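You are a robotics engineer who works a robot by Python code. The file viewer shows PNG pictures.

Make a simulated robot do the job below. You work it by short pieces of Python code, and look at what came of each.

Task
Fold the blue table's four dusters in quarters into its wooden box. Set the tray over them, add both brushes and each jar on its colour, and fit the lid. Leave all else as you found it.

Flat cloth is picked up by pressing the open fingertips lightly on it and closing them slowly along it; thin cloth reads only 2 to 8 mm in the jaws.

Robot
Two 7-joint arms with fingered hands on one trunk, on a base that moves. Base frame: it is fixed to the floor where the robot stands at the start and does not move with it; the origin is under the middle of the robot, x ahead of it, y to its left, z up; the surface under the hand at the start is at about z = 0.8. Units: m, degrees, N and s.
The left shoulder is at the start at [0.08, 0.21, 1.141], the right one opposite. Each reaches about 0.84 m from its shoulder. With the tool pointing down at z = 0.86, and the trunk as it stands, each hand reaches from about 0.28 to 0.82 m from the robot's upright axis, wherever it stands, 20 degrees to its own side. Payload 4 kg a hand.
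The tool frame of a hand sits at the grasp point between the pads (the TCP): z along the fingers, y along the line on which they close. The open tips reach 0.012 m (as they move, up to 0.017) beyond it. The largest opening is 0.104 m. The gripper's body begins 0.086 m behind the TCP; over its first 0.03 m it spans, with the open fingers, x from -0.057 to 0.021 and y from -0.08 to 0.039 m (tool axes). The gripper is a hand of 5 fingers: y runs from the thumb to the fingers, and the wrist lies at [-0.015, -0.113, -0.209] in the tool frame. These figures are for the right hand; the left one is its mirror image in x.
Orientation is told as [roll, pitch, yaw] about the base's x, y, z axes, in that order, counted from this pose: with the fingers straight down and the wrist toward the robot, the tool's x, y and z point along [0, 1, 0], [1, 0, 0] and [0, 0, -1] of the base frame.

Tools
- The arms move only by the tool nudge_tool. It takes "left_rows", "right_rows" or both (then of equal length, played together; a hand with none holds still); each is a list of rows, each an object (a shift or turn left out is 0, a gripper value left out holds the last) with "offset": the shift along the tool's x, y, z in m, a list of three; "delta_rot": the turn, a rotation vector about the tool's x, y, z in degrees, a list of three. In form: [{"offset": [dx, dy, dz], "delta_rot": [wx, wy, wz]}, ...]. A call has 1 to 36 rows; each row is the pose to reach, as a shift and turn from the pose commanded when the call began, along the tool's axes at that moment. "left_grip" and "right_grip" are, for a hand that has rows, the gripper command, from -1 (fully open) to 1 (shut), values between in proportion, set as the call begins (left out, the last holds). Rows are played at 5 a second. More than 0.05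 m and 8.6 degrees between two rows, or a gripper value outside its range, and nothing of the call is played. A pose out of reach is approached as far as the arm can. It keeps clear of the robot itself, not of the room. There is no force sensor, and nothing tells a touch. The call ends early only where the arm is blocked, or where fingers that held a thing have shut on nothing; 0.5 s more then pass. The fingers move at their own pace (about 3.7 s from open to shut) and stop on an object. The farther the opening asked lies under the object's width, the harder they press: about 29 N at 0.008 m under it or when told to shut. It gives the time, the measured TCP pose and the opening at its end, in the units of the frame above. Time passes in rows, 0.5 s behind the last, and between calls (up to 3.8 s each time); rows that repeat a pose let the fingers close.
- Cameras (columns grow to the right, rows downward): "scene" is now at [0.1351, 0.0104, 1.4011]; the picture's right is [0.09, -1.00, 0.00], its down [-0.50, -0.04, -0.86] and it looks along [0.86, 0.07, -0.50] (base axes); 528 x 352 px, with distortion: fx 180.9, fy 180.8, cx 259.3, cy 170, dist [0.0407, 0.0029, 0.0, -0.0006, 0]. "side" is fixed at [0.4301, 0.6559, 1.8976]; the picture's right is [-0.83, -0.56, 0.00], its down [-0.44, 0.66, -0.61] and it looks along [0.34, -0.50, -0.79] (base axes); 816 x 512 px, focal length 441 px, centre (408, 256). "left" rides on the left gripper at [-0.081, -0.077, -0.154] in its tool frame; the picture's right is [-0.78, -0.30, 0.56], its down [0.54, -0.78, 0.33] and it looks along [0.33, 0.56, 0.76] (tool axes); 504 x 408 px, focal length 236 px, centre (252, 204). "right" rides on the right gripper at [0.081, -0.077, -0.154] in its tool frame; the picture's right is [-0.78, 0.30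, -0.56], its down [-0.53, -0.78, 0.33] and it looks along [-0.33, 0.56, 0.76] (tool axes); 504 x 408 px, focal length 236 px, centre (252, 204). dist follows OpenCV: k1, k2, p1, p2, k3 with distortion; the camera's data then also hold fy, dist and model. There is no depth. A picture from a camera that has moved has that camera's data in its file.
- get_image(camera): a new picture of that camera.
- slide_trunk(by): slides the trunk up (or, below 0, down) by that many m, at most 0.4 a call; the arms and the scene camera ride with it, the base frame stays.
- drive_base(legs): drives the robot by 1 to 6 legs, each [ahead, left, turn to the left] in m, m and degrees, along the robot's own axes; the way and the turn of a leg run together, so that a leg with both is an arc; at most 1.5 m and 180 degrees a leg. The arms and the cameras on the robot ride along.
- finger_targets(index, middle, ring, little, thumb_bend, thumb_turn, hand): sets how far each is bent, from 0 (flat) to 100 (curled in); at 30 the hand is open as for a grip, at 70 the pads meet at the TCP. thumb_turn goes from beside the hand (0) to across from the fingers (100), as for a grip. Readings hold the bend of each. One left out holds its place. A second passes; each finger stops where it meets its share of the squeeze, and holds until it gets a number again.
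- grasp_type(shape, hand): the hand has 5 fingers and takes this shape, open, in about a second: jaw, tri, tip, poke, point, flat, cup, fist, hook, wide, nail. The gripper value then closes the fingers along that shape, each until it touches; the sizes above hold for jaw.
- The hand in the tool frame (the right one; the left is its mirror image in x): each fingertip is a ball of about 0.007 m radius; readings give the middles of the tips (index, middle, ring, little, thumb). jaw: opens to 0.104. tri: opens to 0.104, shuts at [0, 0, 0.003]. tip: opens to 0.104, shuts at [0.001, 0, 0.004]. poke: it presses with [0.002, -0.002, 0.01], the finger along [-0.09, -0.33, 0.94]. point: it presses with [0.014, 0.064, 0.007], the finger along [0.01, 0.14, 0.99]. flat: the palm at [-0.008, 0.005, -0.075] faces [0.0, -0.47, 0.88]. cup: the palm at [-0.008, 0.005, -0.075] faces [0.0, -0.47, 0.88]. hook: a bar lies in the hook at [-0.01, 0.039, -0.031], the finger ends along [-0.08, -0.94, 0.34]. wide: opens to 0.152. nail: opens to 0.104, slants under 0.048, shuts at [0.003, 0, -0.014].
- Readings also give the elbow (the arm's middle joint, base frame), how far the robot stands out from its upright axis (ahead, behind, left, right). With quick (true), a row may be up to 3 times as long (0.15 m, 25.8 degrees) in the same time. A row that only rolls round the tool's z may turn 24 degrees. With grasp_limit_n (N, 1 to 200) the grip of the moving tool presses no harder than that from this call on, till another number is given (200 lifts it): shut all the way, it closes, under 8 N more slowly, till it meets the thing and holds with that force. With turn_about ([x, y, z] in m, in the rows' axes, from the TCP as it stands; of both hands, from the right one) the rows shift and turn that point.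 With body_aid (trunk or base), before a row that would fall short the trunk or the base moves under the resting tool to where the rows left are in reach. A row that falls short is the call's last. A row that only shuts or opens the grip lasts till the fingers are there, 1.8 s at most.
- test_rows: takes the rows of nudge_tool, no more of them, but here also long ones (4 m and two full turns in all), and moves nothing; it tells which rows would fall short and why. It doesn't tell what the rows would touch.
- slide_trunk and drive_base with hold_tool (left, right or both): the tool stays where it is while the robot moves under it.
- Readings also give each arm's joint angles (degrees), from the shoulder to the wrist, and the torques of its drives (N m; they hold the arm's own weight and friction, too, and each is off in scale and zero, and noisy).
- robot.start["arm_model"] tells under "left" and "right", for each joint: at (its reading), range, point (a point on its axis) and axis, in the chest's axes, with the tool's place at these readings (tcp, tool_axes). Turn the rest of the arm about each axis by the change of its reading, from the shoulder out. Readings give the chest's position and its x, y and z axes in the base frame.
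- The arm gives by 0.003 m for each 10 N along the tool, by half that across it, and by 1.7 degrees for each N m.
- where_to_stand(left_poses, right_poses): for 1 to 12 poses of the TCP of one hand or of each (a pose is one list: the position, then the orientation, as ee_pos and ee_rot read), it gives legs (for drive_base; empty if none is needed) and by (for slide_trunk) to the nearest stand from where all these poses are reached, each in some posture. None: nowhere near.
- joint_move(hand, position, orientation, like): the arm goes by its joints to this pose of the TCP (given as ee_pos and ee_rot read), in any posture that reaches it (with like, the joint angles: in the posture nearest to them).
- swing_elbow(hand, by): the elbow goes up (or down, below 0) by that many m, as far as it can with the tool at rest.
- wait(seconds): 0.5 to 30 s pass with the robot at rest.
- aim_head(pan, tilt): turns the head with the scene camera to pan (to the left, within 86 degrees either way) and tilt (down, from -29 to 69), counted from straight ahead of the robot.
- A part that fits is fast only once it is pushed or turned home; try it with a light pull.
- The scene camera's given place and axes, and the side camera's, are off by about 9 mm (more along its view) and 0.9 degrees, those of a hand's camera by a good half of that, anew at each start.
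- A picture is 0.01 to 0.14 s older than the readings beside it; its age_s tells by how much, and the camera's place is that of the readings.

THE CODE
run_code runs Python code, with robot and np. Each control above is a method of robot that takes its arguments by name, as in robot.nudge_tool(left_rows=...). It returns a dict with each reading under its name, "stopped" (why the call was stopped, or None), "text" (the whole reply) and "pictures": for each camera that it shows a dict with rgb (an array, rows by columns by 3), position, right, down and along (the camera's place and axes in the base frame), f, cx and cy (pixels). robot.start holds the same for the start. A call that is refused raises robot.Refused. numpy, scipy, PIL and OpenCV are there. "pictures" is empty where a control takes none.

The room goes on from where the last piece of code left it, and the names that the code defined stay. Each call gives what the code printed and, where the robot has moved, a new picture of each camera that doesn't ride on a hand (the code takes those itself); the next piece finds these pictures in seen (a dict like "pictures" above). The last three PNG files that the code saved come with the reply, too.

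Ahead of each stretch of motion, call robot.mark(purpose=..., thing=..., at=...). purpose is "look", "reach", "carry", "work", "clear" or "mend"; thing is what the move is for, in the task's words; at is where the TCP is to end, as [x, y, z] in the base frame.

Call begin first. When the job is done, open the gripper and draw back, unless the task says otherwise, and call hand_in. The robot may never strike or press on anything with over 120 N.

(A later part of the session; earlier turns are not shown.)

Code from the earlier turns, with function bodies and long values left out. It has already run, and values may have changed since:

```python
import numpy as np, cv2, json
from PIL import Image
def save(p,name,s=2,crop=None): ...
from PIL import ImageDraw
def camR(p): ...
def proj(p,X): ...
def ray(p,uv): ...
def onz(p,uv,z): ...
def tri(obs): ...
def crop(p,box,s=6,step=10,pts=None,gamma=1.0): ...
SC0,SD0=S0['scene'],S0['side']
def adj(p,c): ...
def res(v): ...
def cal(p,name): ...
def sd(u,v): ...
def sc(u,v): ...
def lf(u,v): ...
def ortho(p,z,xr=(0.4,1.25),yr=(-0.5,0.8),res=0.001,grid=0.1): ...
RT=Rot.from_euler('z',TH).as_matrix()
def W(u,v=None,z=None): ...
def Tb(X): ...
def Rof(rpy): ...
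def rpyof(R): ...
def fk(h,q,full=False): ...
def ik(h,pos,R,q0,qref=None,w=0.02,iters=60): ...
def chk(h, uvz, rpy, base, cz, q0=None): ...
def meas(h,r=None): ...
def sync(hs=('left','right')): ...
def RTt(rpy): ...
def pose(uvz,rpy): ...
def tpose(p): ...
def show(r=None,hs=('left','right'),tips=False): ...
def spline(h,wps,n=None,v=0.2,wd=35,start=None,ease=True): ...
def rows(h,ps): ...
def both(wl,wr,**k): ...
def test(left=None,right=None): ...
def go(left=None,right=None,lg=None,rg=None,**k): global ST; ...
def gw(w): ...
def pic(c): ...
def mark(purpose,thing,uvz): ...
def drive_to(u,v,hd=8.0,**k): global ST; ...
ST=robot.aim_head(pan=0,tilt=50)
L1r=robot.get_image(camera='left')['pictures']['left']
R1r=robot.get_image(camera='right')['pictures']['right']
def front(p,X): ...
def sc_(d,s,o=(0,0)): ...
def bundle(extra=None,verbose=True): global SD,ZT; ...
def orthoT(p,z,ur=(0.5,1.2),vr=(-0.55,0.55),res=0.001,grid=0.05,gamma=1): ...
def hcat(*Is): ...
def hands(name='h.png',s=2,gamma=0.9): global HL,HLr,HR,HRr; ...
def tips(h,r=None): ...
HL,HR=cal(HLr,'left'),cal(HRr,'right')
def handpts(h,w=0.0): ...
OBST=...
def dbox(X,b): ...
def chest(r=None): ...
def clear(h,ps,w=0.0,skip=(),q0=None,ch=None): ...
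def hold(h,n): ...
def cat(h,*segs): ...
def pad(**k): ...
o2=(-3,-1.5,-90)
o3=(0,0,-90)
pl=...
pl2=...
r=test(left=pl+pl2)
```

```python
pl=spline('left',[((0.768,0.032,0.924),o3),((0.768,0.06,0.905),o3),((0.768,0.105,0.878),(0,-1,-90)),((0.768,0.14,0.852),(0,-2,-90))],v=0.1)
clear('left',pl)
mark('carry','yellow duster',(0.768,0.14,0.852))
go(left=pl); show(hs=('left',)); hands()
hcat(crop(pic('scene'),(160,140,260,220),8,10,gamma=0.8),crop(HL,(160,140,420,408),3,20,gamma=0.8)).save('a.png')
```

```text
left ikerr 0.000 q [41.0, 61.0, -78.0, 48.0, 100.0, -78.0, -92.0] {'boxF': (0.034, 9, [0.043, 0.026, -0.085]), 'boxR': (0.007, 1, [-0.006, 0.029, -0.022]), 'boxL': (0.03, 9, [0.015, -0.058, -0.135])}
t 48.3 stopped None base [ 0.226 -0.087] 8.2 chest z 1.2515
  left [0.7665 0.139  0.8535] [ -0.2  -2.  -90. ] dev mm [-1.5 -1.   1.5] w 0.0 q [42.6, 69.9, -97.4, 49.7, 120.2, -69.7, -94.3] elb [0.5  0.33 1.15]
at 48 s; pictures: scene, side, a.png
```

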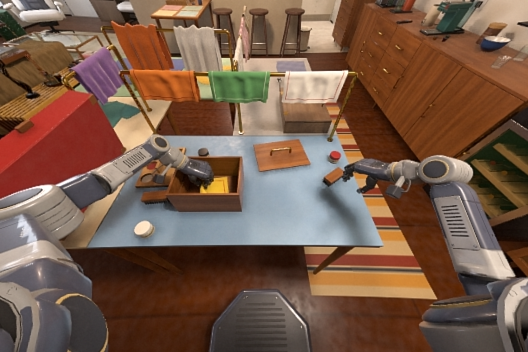

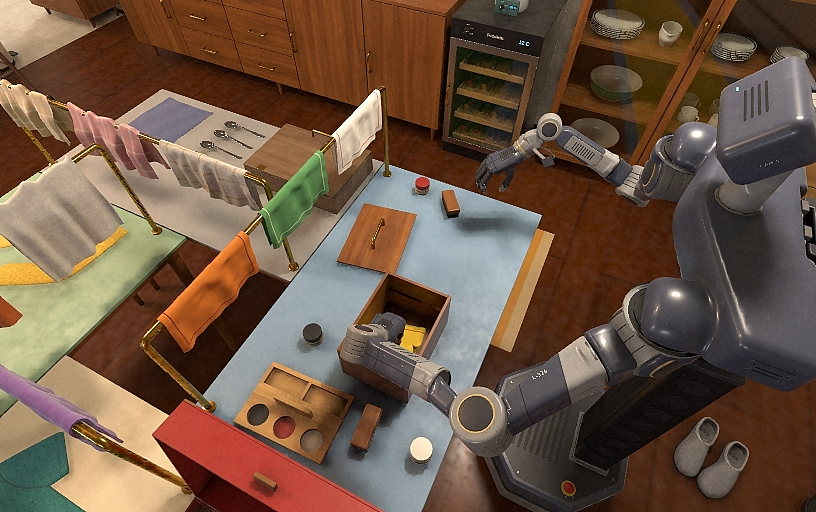

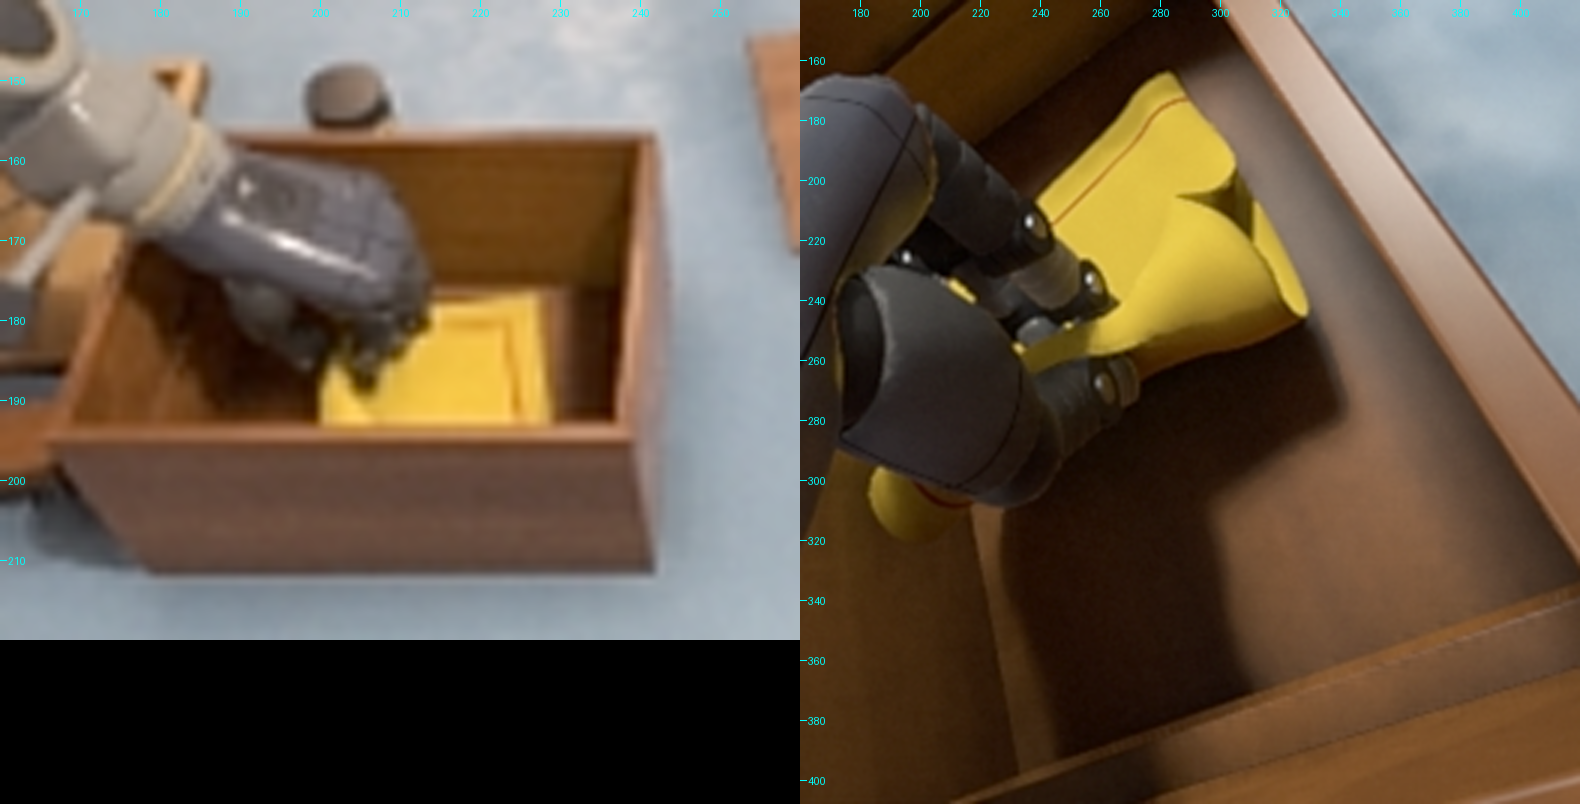

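```python
pl=spline('left',[((0.768,0.149,0.829),(0,0,-90))],n=3)
clear('left',pl)
mark('carry','yellow duster',(0.768,0.149,0.829))
go(left=pl)
pl=cat('left',4,([((0.768,0.158,0.845),o3),((0.768,0.168,0.875),o3),((0.768,0.168,0.93),o3),((0.768,0.16,0.98),o3)],dict(v=0.11)))
clear('left',pl,0.035)
mark('clear','yellow duster',(0.768,0.16,0.98))
go(left=pl,lg=gw(0.036)); show(hs=('left',)); hands()
hcat(crop(pic('scene'),(160,140,260,220),8,10,gamma=0.8),crop(HL,(200,140,460,408),3,20,gamma=0.8)).save('a.png')
```

```text
left ikerr 0.000 q [41.0, 64.0, -88.0, 45.0, 108.0, -73.0, -96.0] {'boxN': (0.033, 2, [-0.081, -0.077, -0.16]), 'boxF': (0.033, 0, [0.043, 0.026, -0.085]), 'boxL': (0.011, 2, [0.015, -0.058, -0.135]), 'table': (0.018, 2, [-0.006, 0.007, 0.003])}
left ikerr 0.000 q [46.0, 73.0, -73.0, 59.0, 103.0, -88.0, -80.0] {'boxN': (0.033, 0, [-0.081, -0.077, -0.16]), 'boxF': (0.033, 0, [0.043, 0.026, -0.085]), 'boxL': (0.011, 3, [0.015, -0.058, -0.135]), 'table': (0.018, 0, [-0.006, 0.024, 0.003])}
t 53.4 stopped None base [ 0.226 -0.087] 8.2 chest z 1.2514
  left [0.7666 0.1594 0.9814] [  0.1  -0.1 -90. ] dev mm [-1.4 -0.6  1.4] w 0.0371 q [48.0, 84.4, -94.1, 60.7, 124.1, -77.1, -83.8] elb [0.49 0.36 1.22]
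at 53 s; pictures: scene, side, a.png
```

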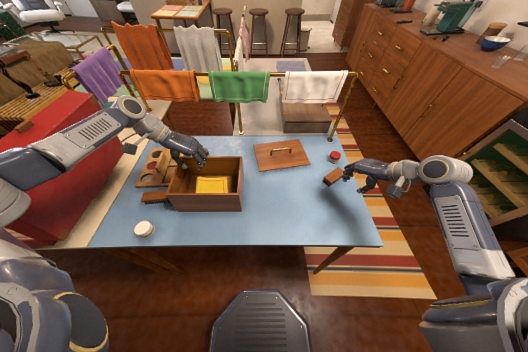

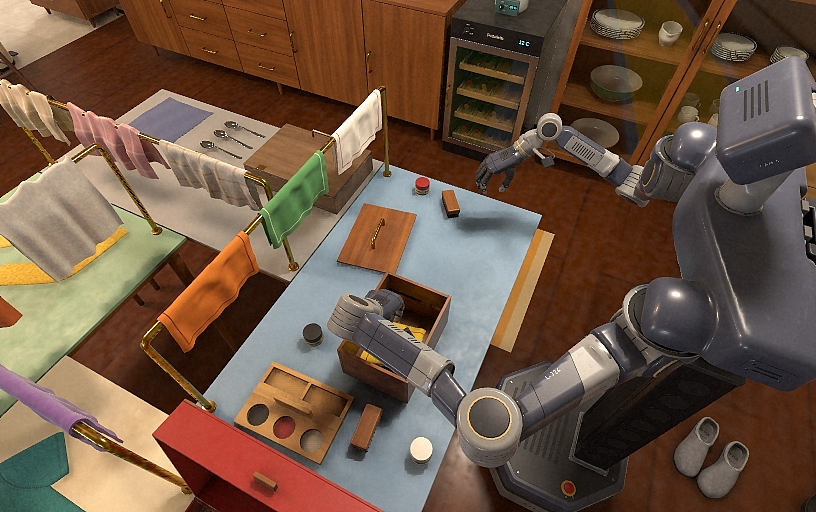

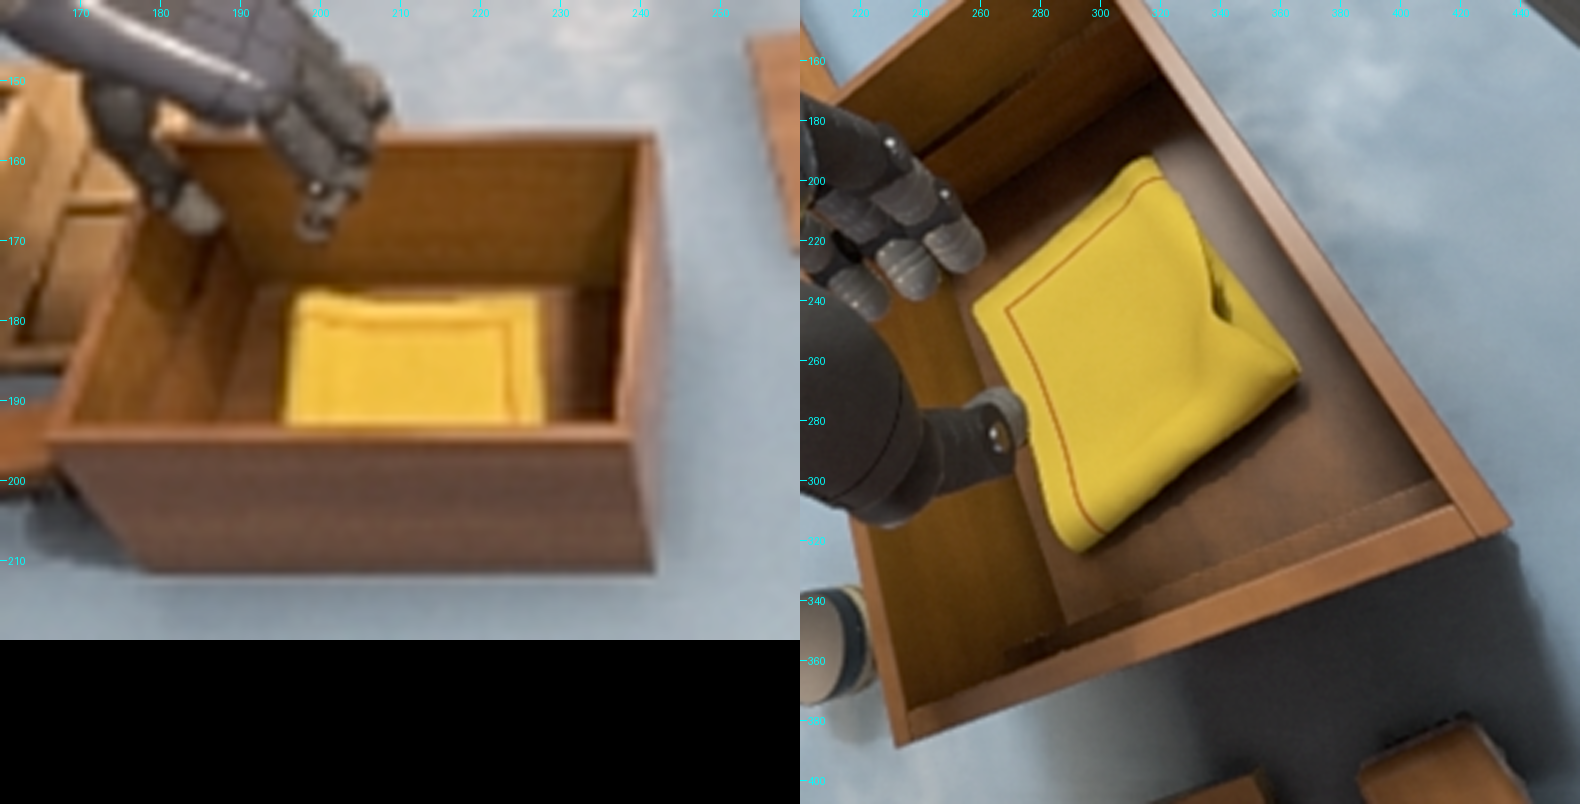

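```python
SCn=pic('scene'); SDn=pic('side')
hcat(orthoT(HL,0.812,(0.66,0.89),(-0.03,0.27),0.0005,gamma=0.8),crop(SDn,(330,290,450,400),5,10)).save('a.png')
X,e=tri([(HL,(200+(1080-800)/3,140+530/3)),(SCn,(160+308/8,140+295/8))]); print(Tb(X).round(3),e)
# rail line overlay in the views that show it close
def railpts(u,z): return W(np.array([[u,v,z] for v in np.arange(-0.47,0.48,0.02)]))
ims=[]
for c,p in (('left',L1r),('right',R1r)):
    q=cal(p,c); X=railpts(1.107,1.152)
    ims.append(crop(q,(100,0,280,180) if c=='left' else (280,0,460,180),5,20,pts=proj(q,front(q,X))))
hcat(*ims).save('b.png')
q=cal(SD0,'side'); hcat(crop(q,(135,190,285,360),5,20,pts=proj(q,railpts(1.107,1.152))),crop(q,(270,70,400,210),6,20,pts=proj(q,railpts(1.107,1.152)))).save('c.png')
```

```text
[0.83  0.195 0.823] [[-4.0, -0.5], [-0.6, 1.1]]
at 53 s; pictures: a.png, b.png, c.png
```

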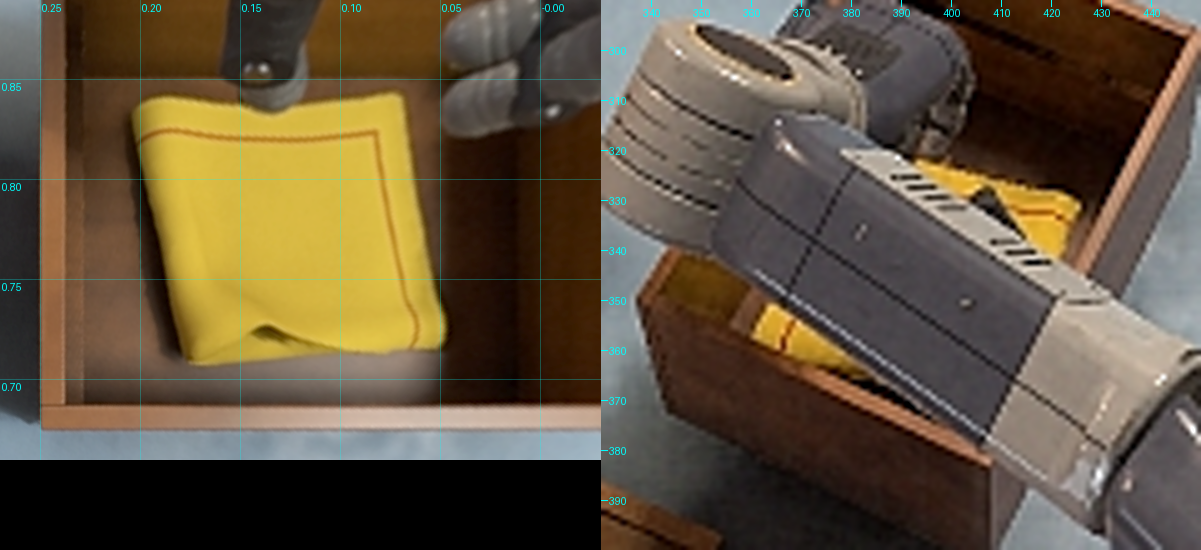

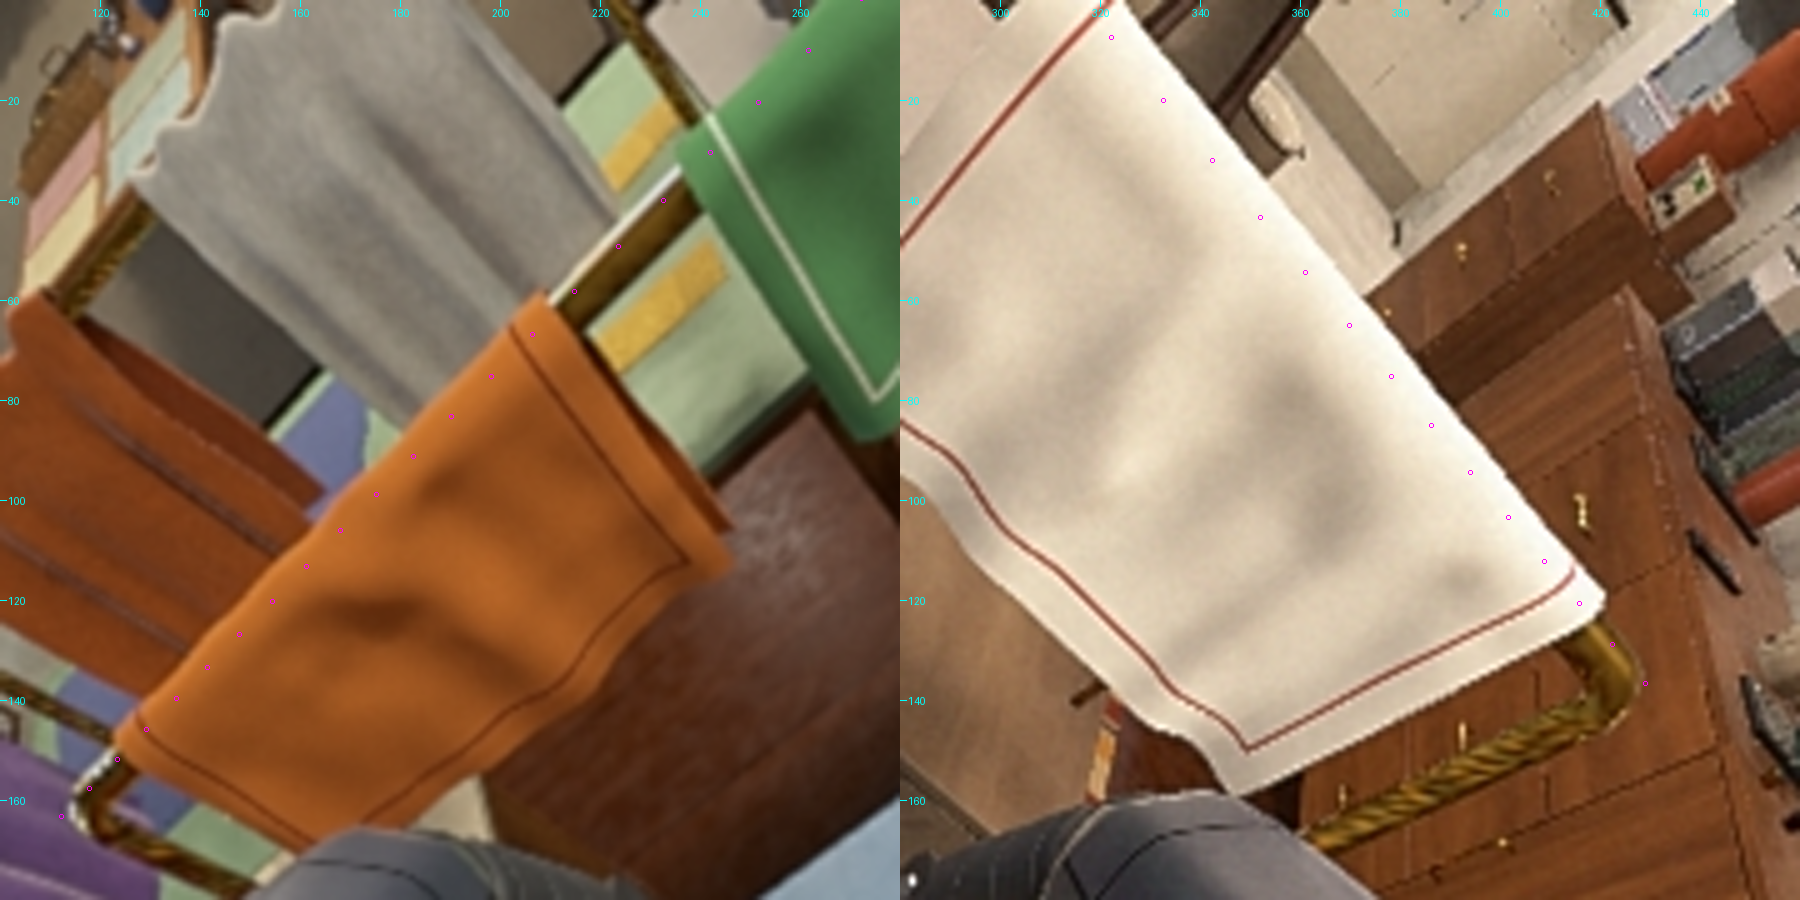

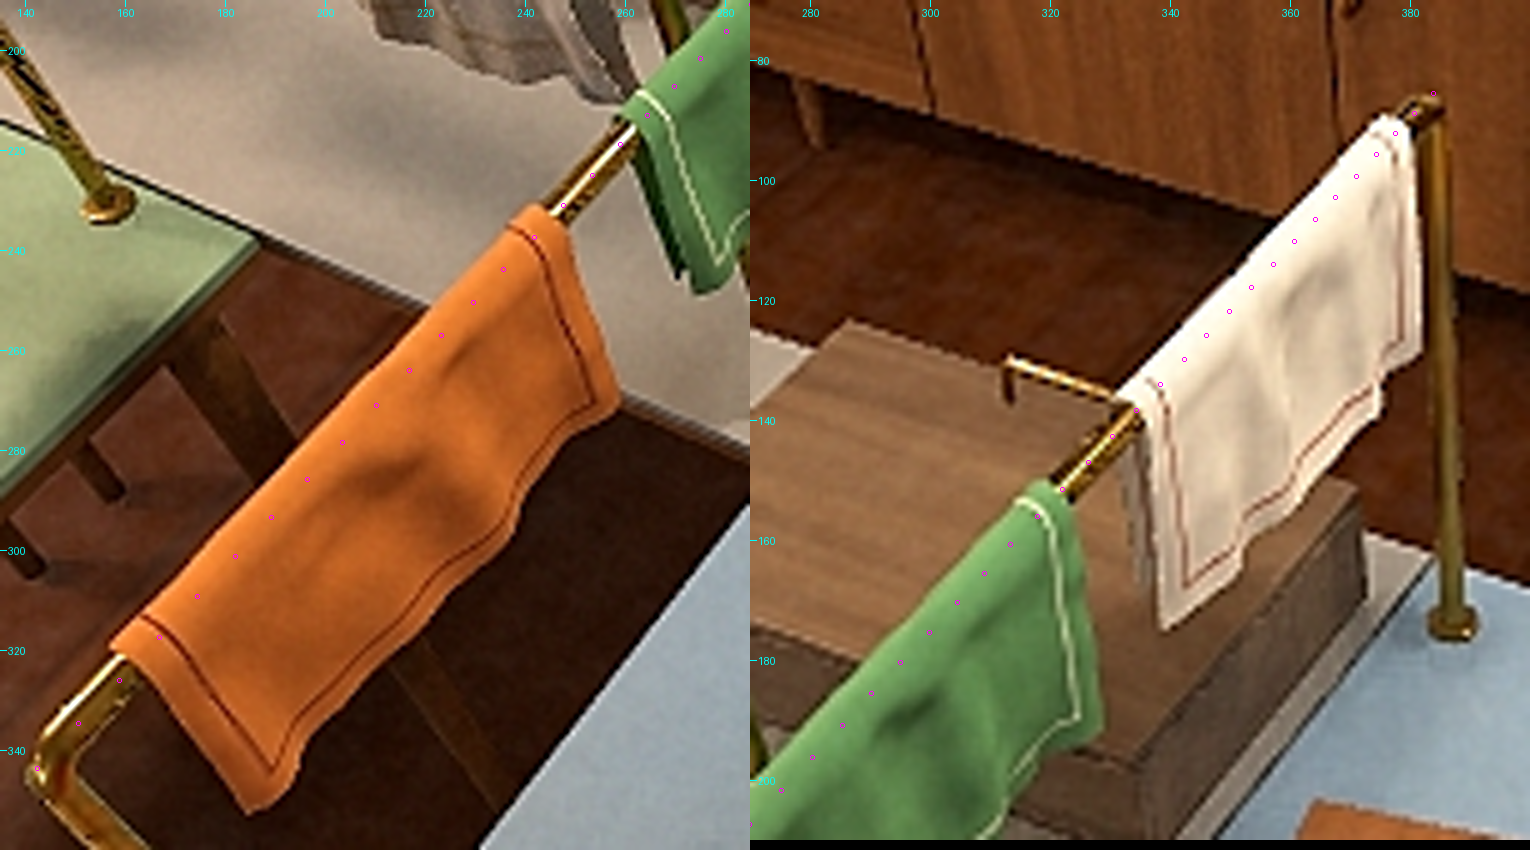

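```python
def onu(p,uv,u):
    o,d=ray(p,uv); o,d=Tb(o),Tb(d); return o+d*(u-o[0])/d[0]
def orthoU(p,u,vr,zr=(1.0,1.2),res=0.0005,grid=0.02,gamma=1):
    zs=np.arange(zr[1],zr[0],-res); vs=np.arange(vr[1],vr[0],-res)
    VV,ZZ=np.meshgrid(vs,zs); X=W(np.stack([np.full(VV.size,u),VV.ravel(),ZZ.ravel()],1))
    uv=proj(p,X).astype(np.float32)-0.5; uv[((X-p['position'])@p['along'])<0.01]=-10
    im=cv2.remap(np.ascontiguousarray(p['rgb']),uv[:,0].reshape(VV.shape),uv[:,1].reshape(VV.shape),cv2.INTER_CUBIC)
    if gamma!=1: im=(255*(im/255.)**gamma).astype(np.uint8)
    I=Image.fromarray(im); d=ImageDraw.Draw(I,'RGBA')
    for x in np.arange(np.ceil(zr[0]/grid)*grid,zr[1],grid):
        r=(zr[1]-x)/res; d.line([(0,r),(I.width,r)],fill=(0,255,255,60)); d.text((2,r+1),'%.2f'%x,fill=(0,255,255,255))
    for y in np.arange(np.ceil(vr[0]/grid)*grid,vr[1],grid):
        c=(vr[1]-y)/res; d.line([(c,0),(c,I.height)],fill=(0,255,255,60)); d.text((c+2,2),'%.2f'%y,fill=(0,255,255,255))
    return I
def vcat(*Is):
    o=Image.new('RGB',(max(i.width for i in Is),sum(i.height for i in Is))); y=0
    for i in Is: o.paste(i,(0,y)); y+=i.height
    return o
vcat(orthoU(SCn,1.103,(-0.5,0.5),res=0.0006,grid=0.05),orthoU(SDn,1.103,(-0.5,0.5),res=0.0006,grid=0.05),orthoU(cal(R1r,'right'),1.1,(-0.5,0.5),res=0.0006,grid=0.05)).save('a.png')
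rL=(-5,-12,-6); rR=(5,-12,6)
pl=both([((0.83,0.07,1.08),(-2,-5,-55)),((0.983,-0.082,1.21),rL)],[((0.80,-0.36,1.07),(2,-8,22)),((0.983,-0.272,1.21),rR)])
for h in pl: clear(h,pl[h],0.04)
r=test(**pl)
```

```text
left ikerr 0.000 q [-0.0, 99.0, -72.0, 33.0, 61.0, -62.0, 30.0] {}
right ikerr 0.360 q [-106.0, -65.0, 118.0, 85.0, 55.0, -70.0, 45.0] {}
right hand would fall short: row 5, 6, 7, 8, 9, 10, 11, 12, 13, 14, 15, 16 (row 5: joint 1, 2 at its end (1 is at the shoulder); short by 0.025 m and 2.0 degrees; another posture of the arm reaches the last pose; with body_aid the robot looks for a place from which the rows are in reach)
left fingertips at the last pose, as now bent (base frame): [[1.008, 0.049, 1.213], [1.008, 0.066, 1.211], [1.007, 0.082, 1.214], [1.007, 0.099, 1.225], [0.958, 0.053, 1.203]]
right fingertips at the last pose, as now bent (base frame): [[1.035, -0.121, 1.213], [1.039, -0.138, 1.211], [1.044, -0.154, 1.214], [1.047, -0.169, 1.225], [0.984, -0.14, 1.202]]
at 53 s; pictures: scene, side, a.png
```

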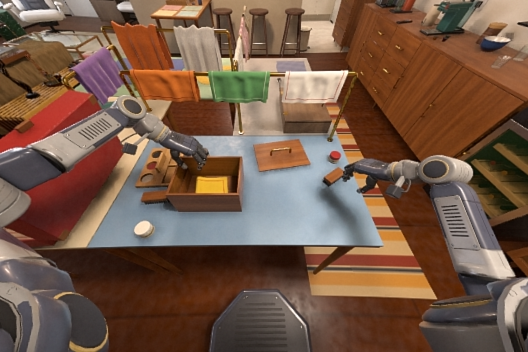

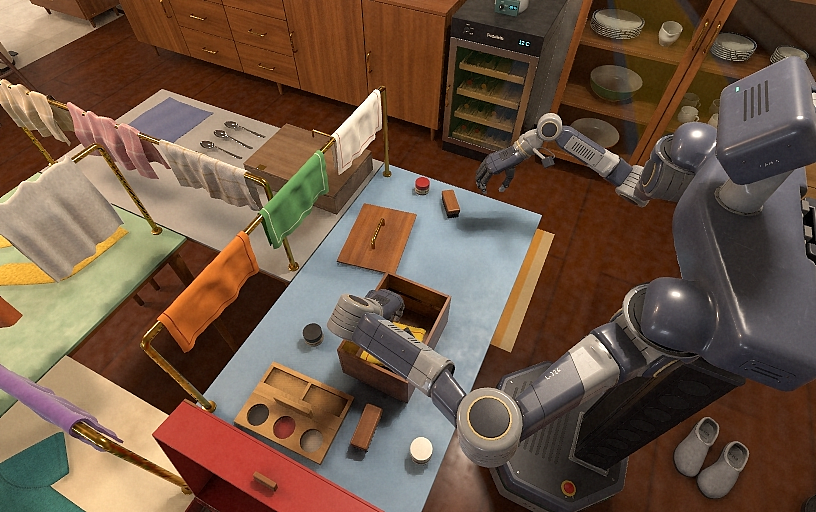

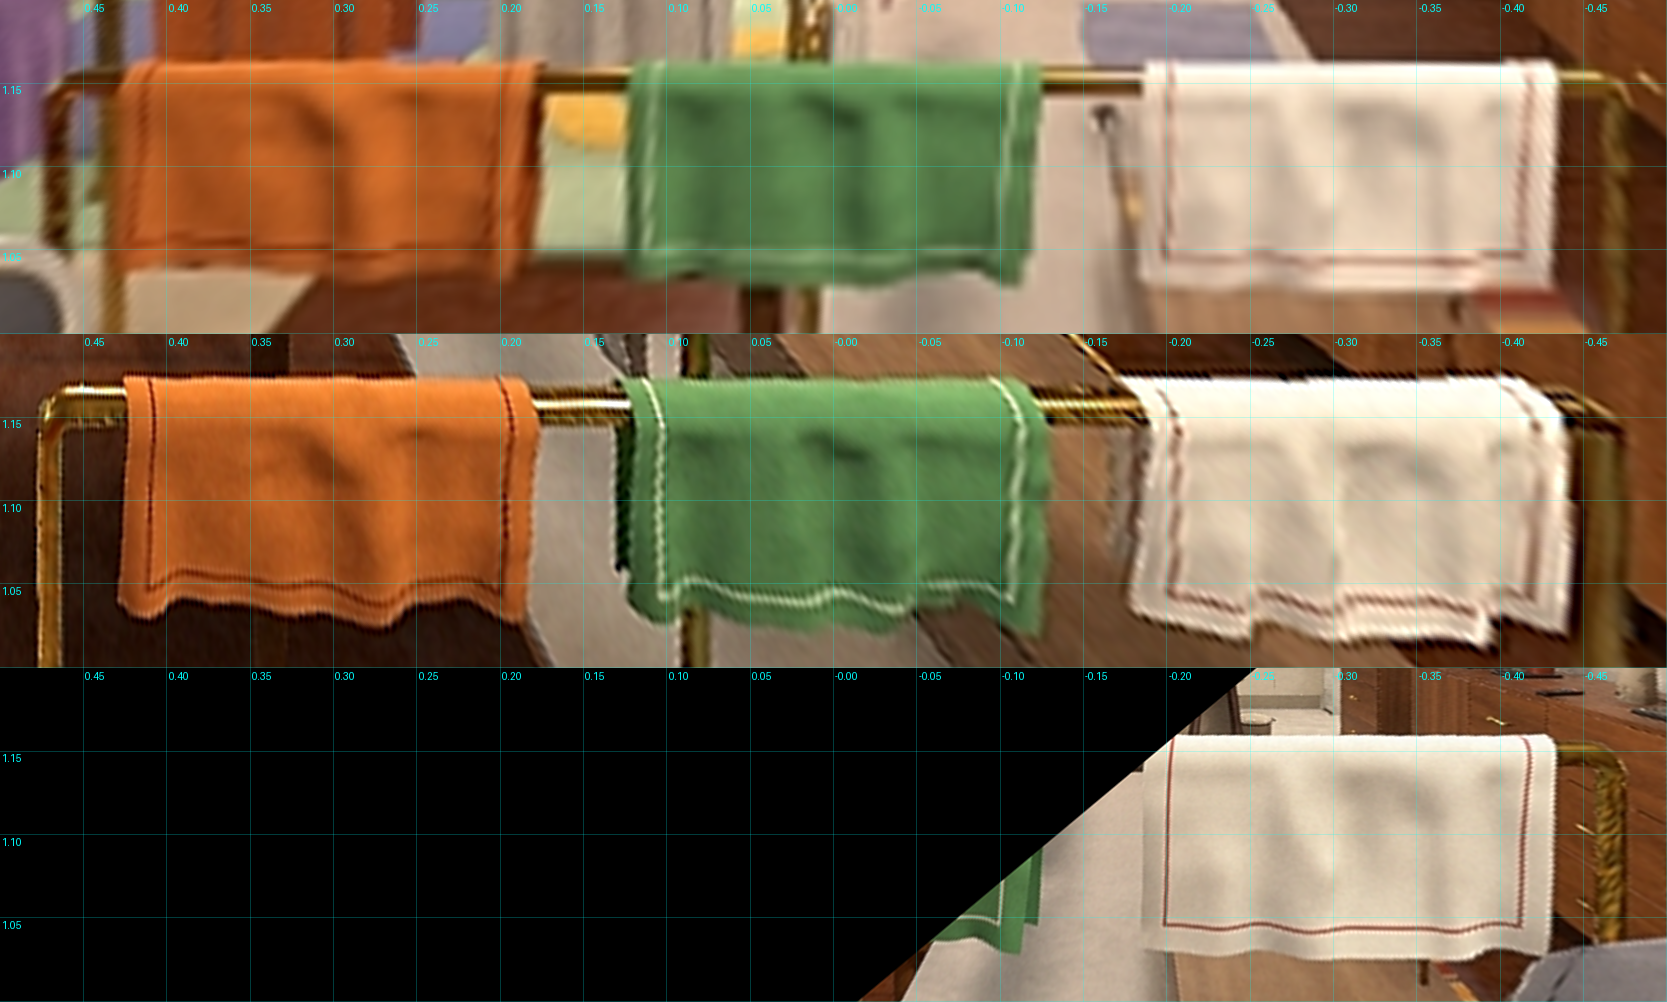

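```python
c,Rc_=chest()
def jpath(h,q1,w=0.04):
    q0=np.array(ST[h+'_joint angles']); c,Rc_=chest(); S=handpts(h,w)
    for t in np.linspace(0,1,11):
        p,R,pts,_=fk(h,q0+(q1-q0)*t,True); X=Tb((S[:,:3]@R.T+p)@Rc_.T+c)
        print(round(t,1),Tb(Rc_@p+c).round(3),rpyof(RT.T@Rc_@R).round(0),'elbow',Tb(Rc_@pts[3]+c).round(2),'clr',min((round(float((dbox(X,b)-S[:,3]).min()),3),n) for n,b in OBST.items()))
tp=pose((0.983,-0.272,1.21),rR)
for qs in ([-15,80,20,40,-20,-60,0],[10,85,60,40,-50,-60,-20],[-35,80,-30,40,30,-60,20],[-30,85,0,40,0,-60,0]):
    q,e,er,pts=ik('right',Rc_.T@(tp[0]-c),Rc_.T@tp[1],qs,qref=np.array(qs),w=0.2); print(q.round(0),round(e,4),Tb(Rc_@pts[3]+c).round(2))
q,e,er,pts=ik('right',Rc_.T@(tp[0]-c),Rc_.T@tp[1],[10,85,60,40,-50,-60,-20],qref=np.array([10,85,60,40,-50,-60,-20]),w=0.2)
jpath('right',q); QRR=q
```

```text
[ -7.  85.  25.  44. -12. -78. -15.] 0.0 [ 0.6  -0.25  1.21]
[-17.  94.  59.  44. -42. -72. -27.] 0.0 [ 0.59 -0.2   1.26]
[ 11.  84. -22.  44.  30. -76.   4.] 0.0 [ 0.6  -0.36  1.2 ]
[ -1.  83.   9.  44.   2. -79.  -8.] 0.0 [ 0.61 -0.29  1.2 ]
0.0 [ 0.707 -0.411  0.952] [ 0. -5. 35.] elbow [ 0.33 -0.51  1.04] clr (0.139, 'table')
0.1 [ 0.666 -0.415  0.851] [ 9.  1. 24.] elbow [ 0.3  -0.45  0.99] clr (0.038, 'table')
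0.2 [ 0.626 -0.376  0.769] [17.  8. 17.] elbow [ 0.28 -0.39  0.96] clr (-0.049, 'table')
0.3 [ 0.606 -0.305  0.717] [24. 13. 15.] elbow [ 0.29 -0.31  0.95] clr (-0.057, 'table')
0.4 [ 0.615 -0.221  0.701] [30. 16. 15.] elbow [ 0.31 -0.24  0.96] clr (-0.062, 'table')
0.5 [ 0.655 -0.145  0.721] [34. 16. 17.] elbow [ 0.36 -0.19  0.98] clr (-0.06, 'table')
0.6 [ 0.722 -0.092  0.773] [35. 13. 18.] elbow [ 0.41 -0.15  1.01] clr (-0.055, 'table')
0.7 [ 0.803 -0.077  0.853] [32.  8. 18.] elbow [ 0.47 -0.13  1.06] clr (0.028, 'table')
0.8 [ 0.885 -0.103  0.955] [26.  2. 16.] elbow [ 0.53 -0.13  1.12] clr (0.088, 'boxF')
0.9 [ 0.951 -0.171  1.075] [16. -5. 12.] elbow [ 0.57 -0.16  1.19] clr (0.089, 'rail')
1.0 [ 0.983 -0.272  1.21 ] [  5. -12.   6.] elbow [ 0.59 -0.2   1.26] clr (0.09, 'rail')
at 53 s; pictures: none, as the robot has not moved
```

```python
for via in [[((0.72,-0.33,0.98),(3,-20,5))],[((0.74,-0.30,0.97),(3,-25,0))],[((0.70,-0.32,0.95),(3,-25,5))],[((0.72,-0.27,1.0),(3,-25,-5))],[((0.72,-0.33,1.05),(3,-35,5))],[((0.68,-0.32,0.93),(3,-28,8)),((0.8,-0.3,0.95),(3,-15,8))]]:
    pr=spline('right',via+[((0.983,-0.272,1.21),rR)])
    t=robot.test_rows(right_rows=rows('right',pr))['text']; print(via,len(pr),t.split('\n')[0][:230])
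```

```text
[((0.72, -0.33, 0.98), (3, -20, 5))] 17 right hand would fall short: row 10, 11, 12, 13, 14, 15, 16, 17 (row 10: joint 1, 2 at its end (1 is at the shoulder); short by 0.035 m and 1.0 degrees; another posture of the arm reaches the last pose; with body_aid the robot loo
[((0.74, -0.3, 0.97), (3, -25, 0))] 18 every row is in reach
[((0.7, -0.32, 0.95), (3, -25, 5))] 19 every row is in reach
[((0.72, -0.27, 1.0), (3, -25, -5))] 19 every row is in reach
[((0.72, -0.33, 1.05), (3, -35, 5))] 18 right hand would fall short: row 12, 13, 14, 15, 16, 17, 18 (row 12: joint 1, 2 at its end (1 is at the shoulder); short by 0.034 m and 2.0 degrees; another posture of the arm reaches the last pose; with body_aid the robot looks f
[((0.68, -0.32, 0.93), (3, -28, 8)), ((0.8, -0.3, 0.95), (3, -15, 8))] 21 every row is in reach
at 53 s; pictures: scene, side
```

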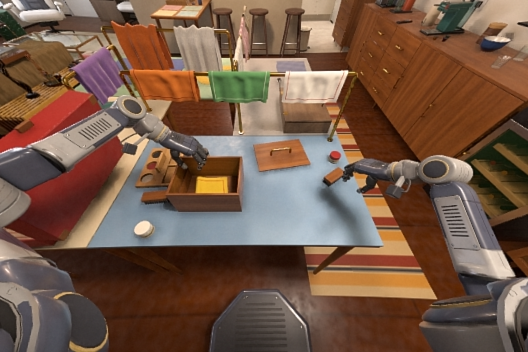

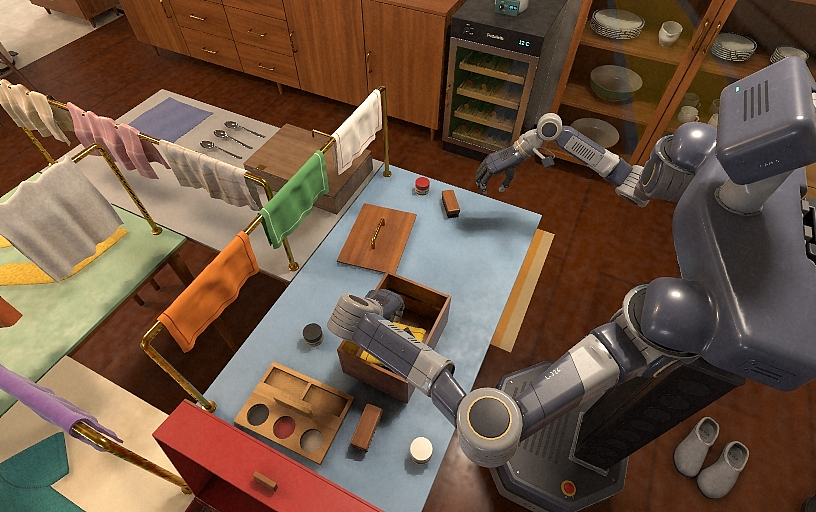

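```python
pl=both([((0.83,0.07,1.08),(-2,-5,-55)),((0.983,-0.082,1.21),rL)],[((0.74,-0.30,0.97),(3,-25,0)),((0.983,-0.272,1.21),rR)])
r=test(**pl)
if 'every row is in reach' in r['text']:
    mark('reach','white duster',(1.107,-0.215,1.21))
    go(**pl,lg=gw(0.042),rg=gw(0.042)); show()
    if not ST['stopped']:
        drive_to(0.35,-0.22); show(); hands()
```

```text
every row is in reach
left fingertips at the last pose, as now bent (base frame): [[1.008, 0.049, 1.213], [1.008, 0.066, 1.211], [1.007, 0.082, 1.214], [1.007, 0.099, 1.225], [0.958, 0.053, 1.203]]
right fingertips at the last pose, as now bent (base frame): [[1.035, -0.121, 1.213], [1.039, -0.138, 1.211], [1.044, -0.154, 1.214], [1.047, -0.169, 1.225], [0.984, -0.14, 1.202]]
t 58.2 stopped None base [ 0.226 -0.087] 8.2 chest z 1.2518
  left [ 0.9814 -0.0831  1.2111] [ -4.8 -11.8  -6.1] dev mm [-1.6 -1.1  1.1] w 0.0416 q [0.0, 111.2, -109.3, 35.0, 96.9, -51.6, 33.9] elb [0.58 0.14 1.37]
  right [ 0.9819 -0.2726  1.2098] [  5.2 -11.8   6. ] dev mm [-1.1 -0.6 -0.2] w 0.0423 q [-13.0, 88.3, 42.6, 46.1, -27.1, -77.5, -21.7] elb [ 0.6  -0.22  1.23]
t 60.4 stopped None base [ 0.35 -0.22] 8.2 chest z 1.2518
  left [ 1.1059 -0.2187  1.2107] [ -5.  -12.   -6.3] dev mm [0. 0. 0.] w 0.0416 q [0.4, 111.4, -109.3, 35.8, 96.7, -51.1, 34.5] elb [0.71 0.01 1.37]
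  right [ 1.106  -0.4083  1.2093] [  5.2 -11.8   5.8] dev mm [0. 0. 0.] w 0.0423 q [-13.0, 88.3, 42.6, 46.1, -27.1, -77.5, -21.8] elb [ 0.72 -0.35  1.23]
at 60 s; pictures: scene, side
```

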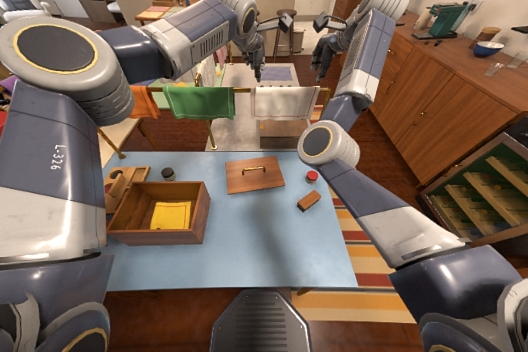

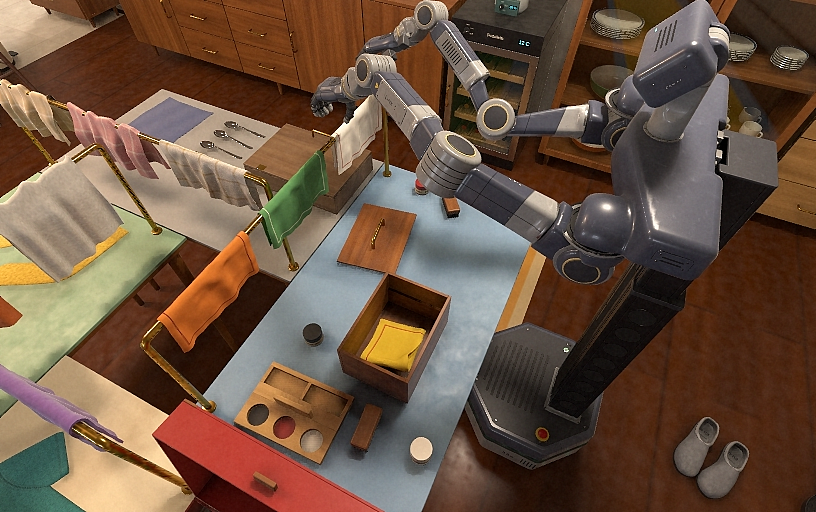

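View /workdir/runs/start0/h.png

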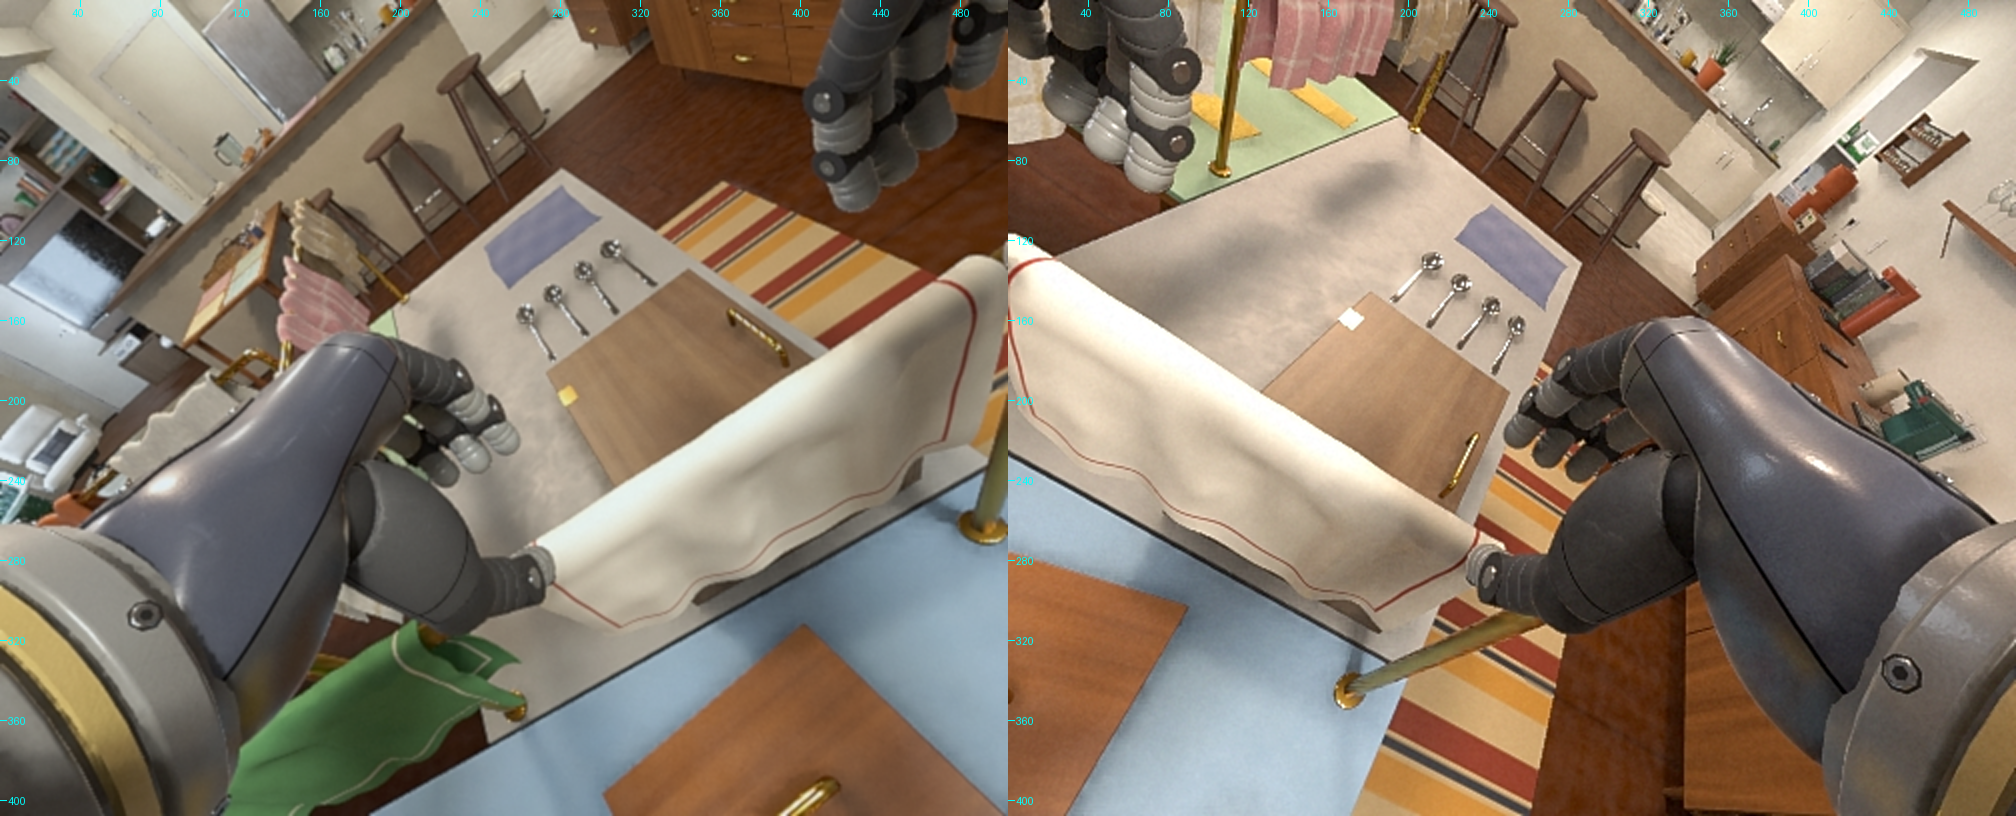

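```python
def tang(p,uv):
    o,d=ray(p,uv); o,d=Tb(o),Tb(d); n=np.array([-d[2],d[0]]); n/=np.linalg.norm(n)
    return n,n@o[[0,2]]
L=[tang(HL,(a/2,b/2)) for a,b in[(560,528),(750,405),(900,305)]]+[tang(HR,((a-1008)/2,b/2)) for a,b in[(1100,293),(1250,385),(1450,516)]]+[tang(cal(R1r,'right'),uv) for uv in[(340,19.6),(380,67.4),(410,105)]]
for n,c_ in L: print(n.round(2),'dist from (1.107,1.151): %.4f'%(c_-n@[1.107,1.151]))
L1c=cal(L1r,'left')
for uv in [(100+612/5,227/5),(100+645/5,268/5)]:
    n,c_=tang(L1c,uv); print('bare',n.round(2),round(c_-n@[1.107,1.151],4))
X=railpts(1.107,1.151)
hcat(crop(HL,(180,110,504,390),3,20,pts=proj(HL,X)),crop(HR,(0,100,324,380),3,20,pts=proj(HR,X))).save('a.png')
print(onu(HL,(487,155),1.1),onu(HL,(503,150),1.1),onu(HR,(3,150),1.1))
```

```text
[0.84 0.54] dist from (1.107,1.151): 0.0093
[0.84 0.54] dist from (1.107,1.151): 0.0092
[0.84 0.54] dist from (1.107,1.151): 0.0102
[0.84 0.54] dist from (1.107,1.151): 0.0090
[0.84 0.54] dist from (1.107,1.151): 0.0103
[0.84 0.54] dist from (1.107,1.151): 0.0090
[0.23 0.97] dist from (1.107,1.151): 0.0071
[0.23 0.97] dist from (1.107,1.151): 0.0081
[0.23 0.97] dist from (1.107,1.151): 0.0076
bare [0.39 0.92] 0.0061
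bare [0.42 0.91] -0.0091
[ 1.1        -0.4163847   1.14808965] [ 1.1        -0.43067123  1.14108369] [ 1.1        -0.2026557   1.14089765]
at 60 s; pictures: a.png
```

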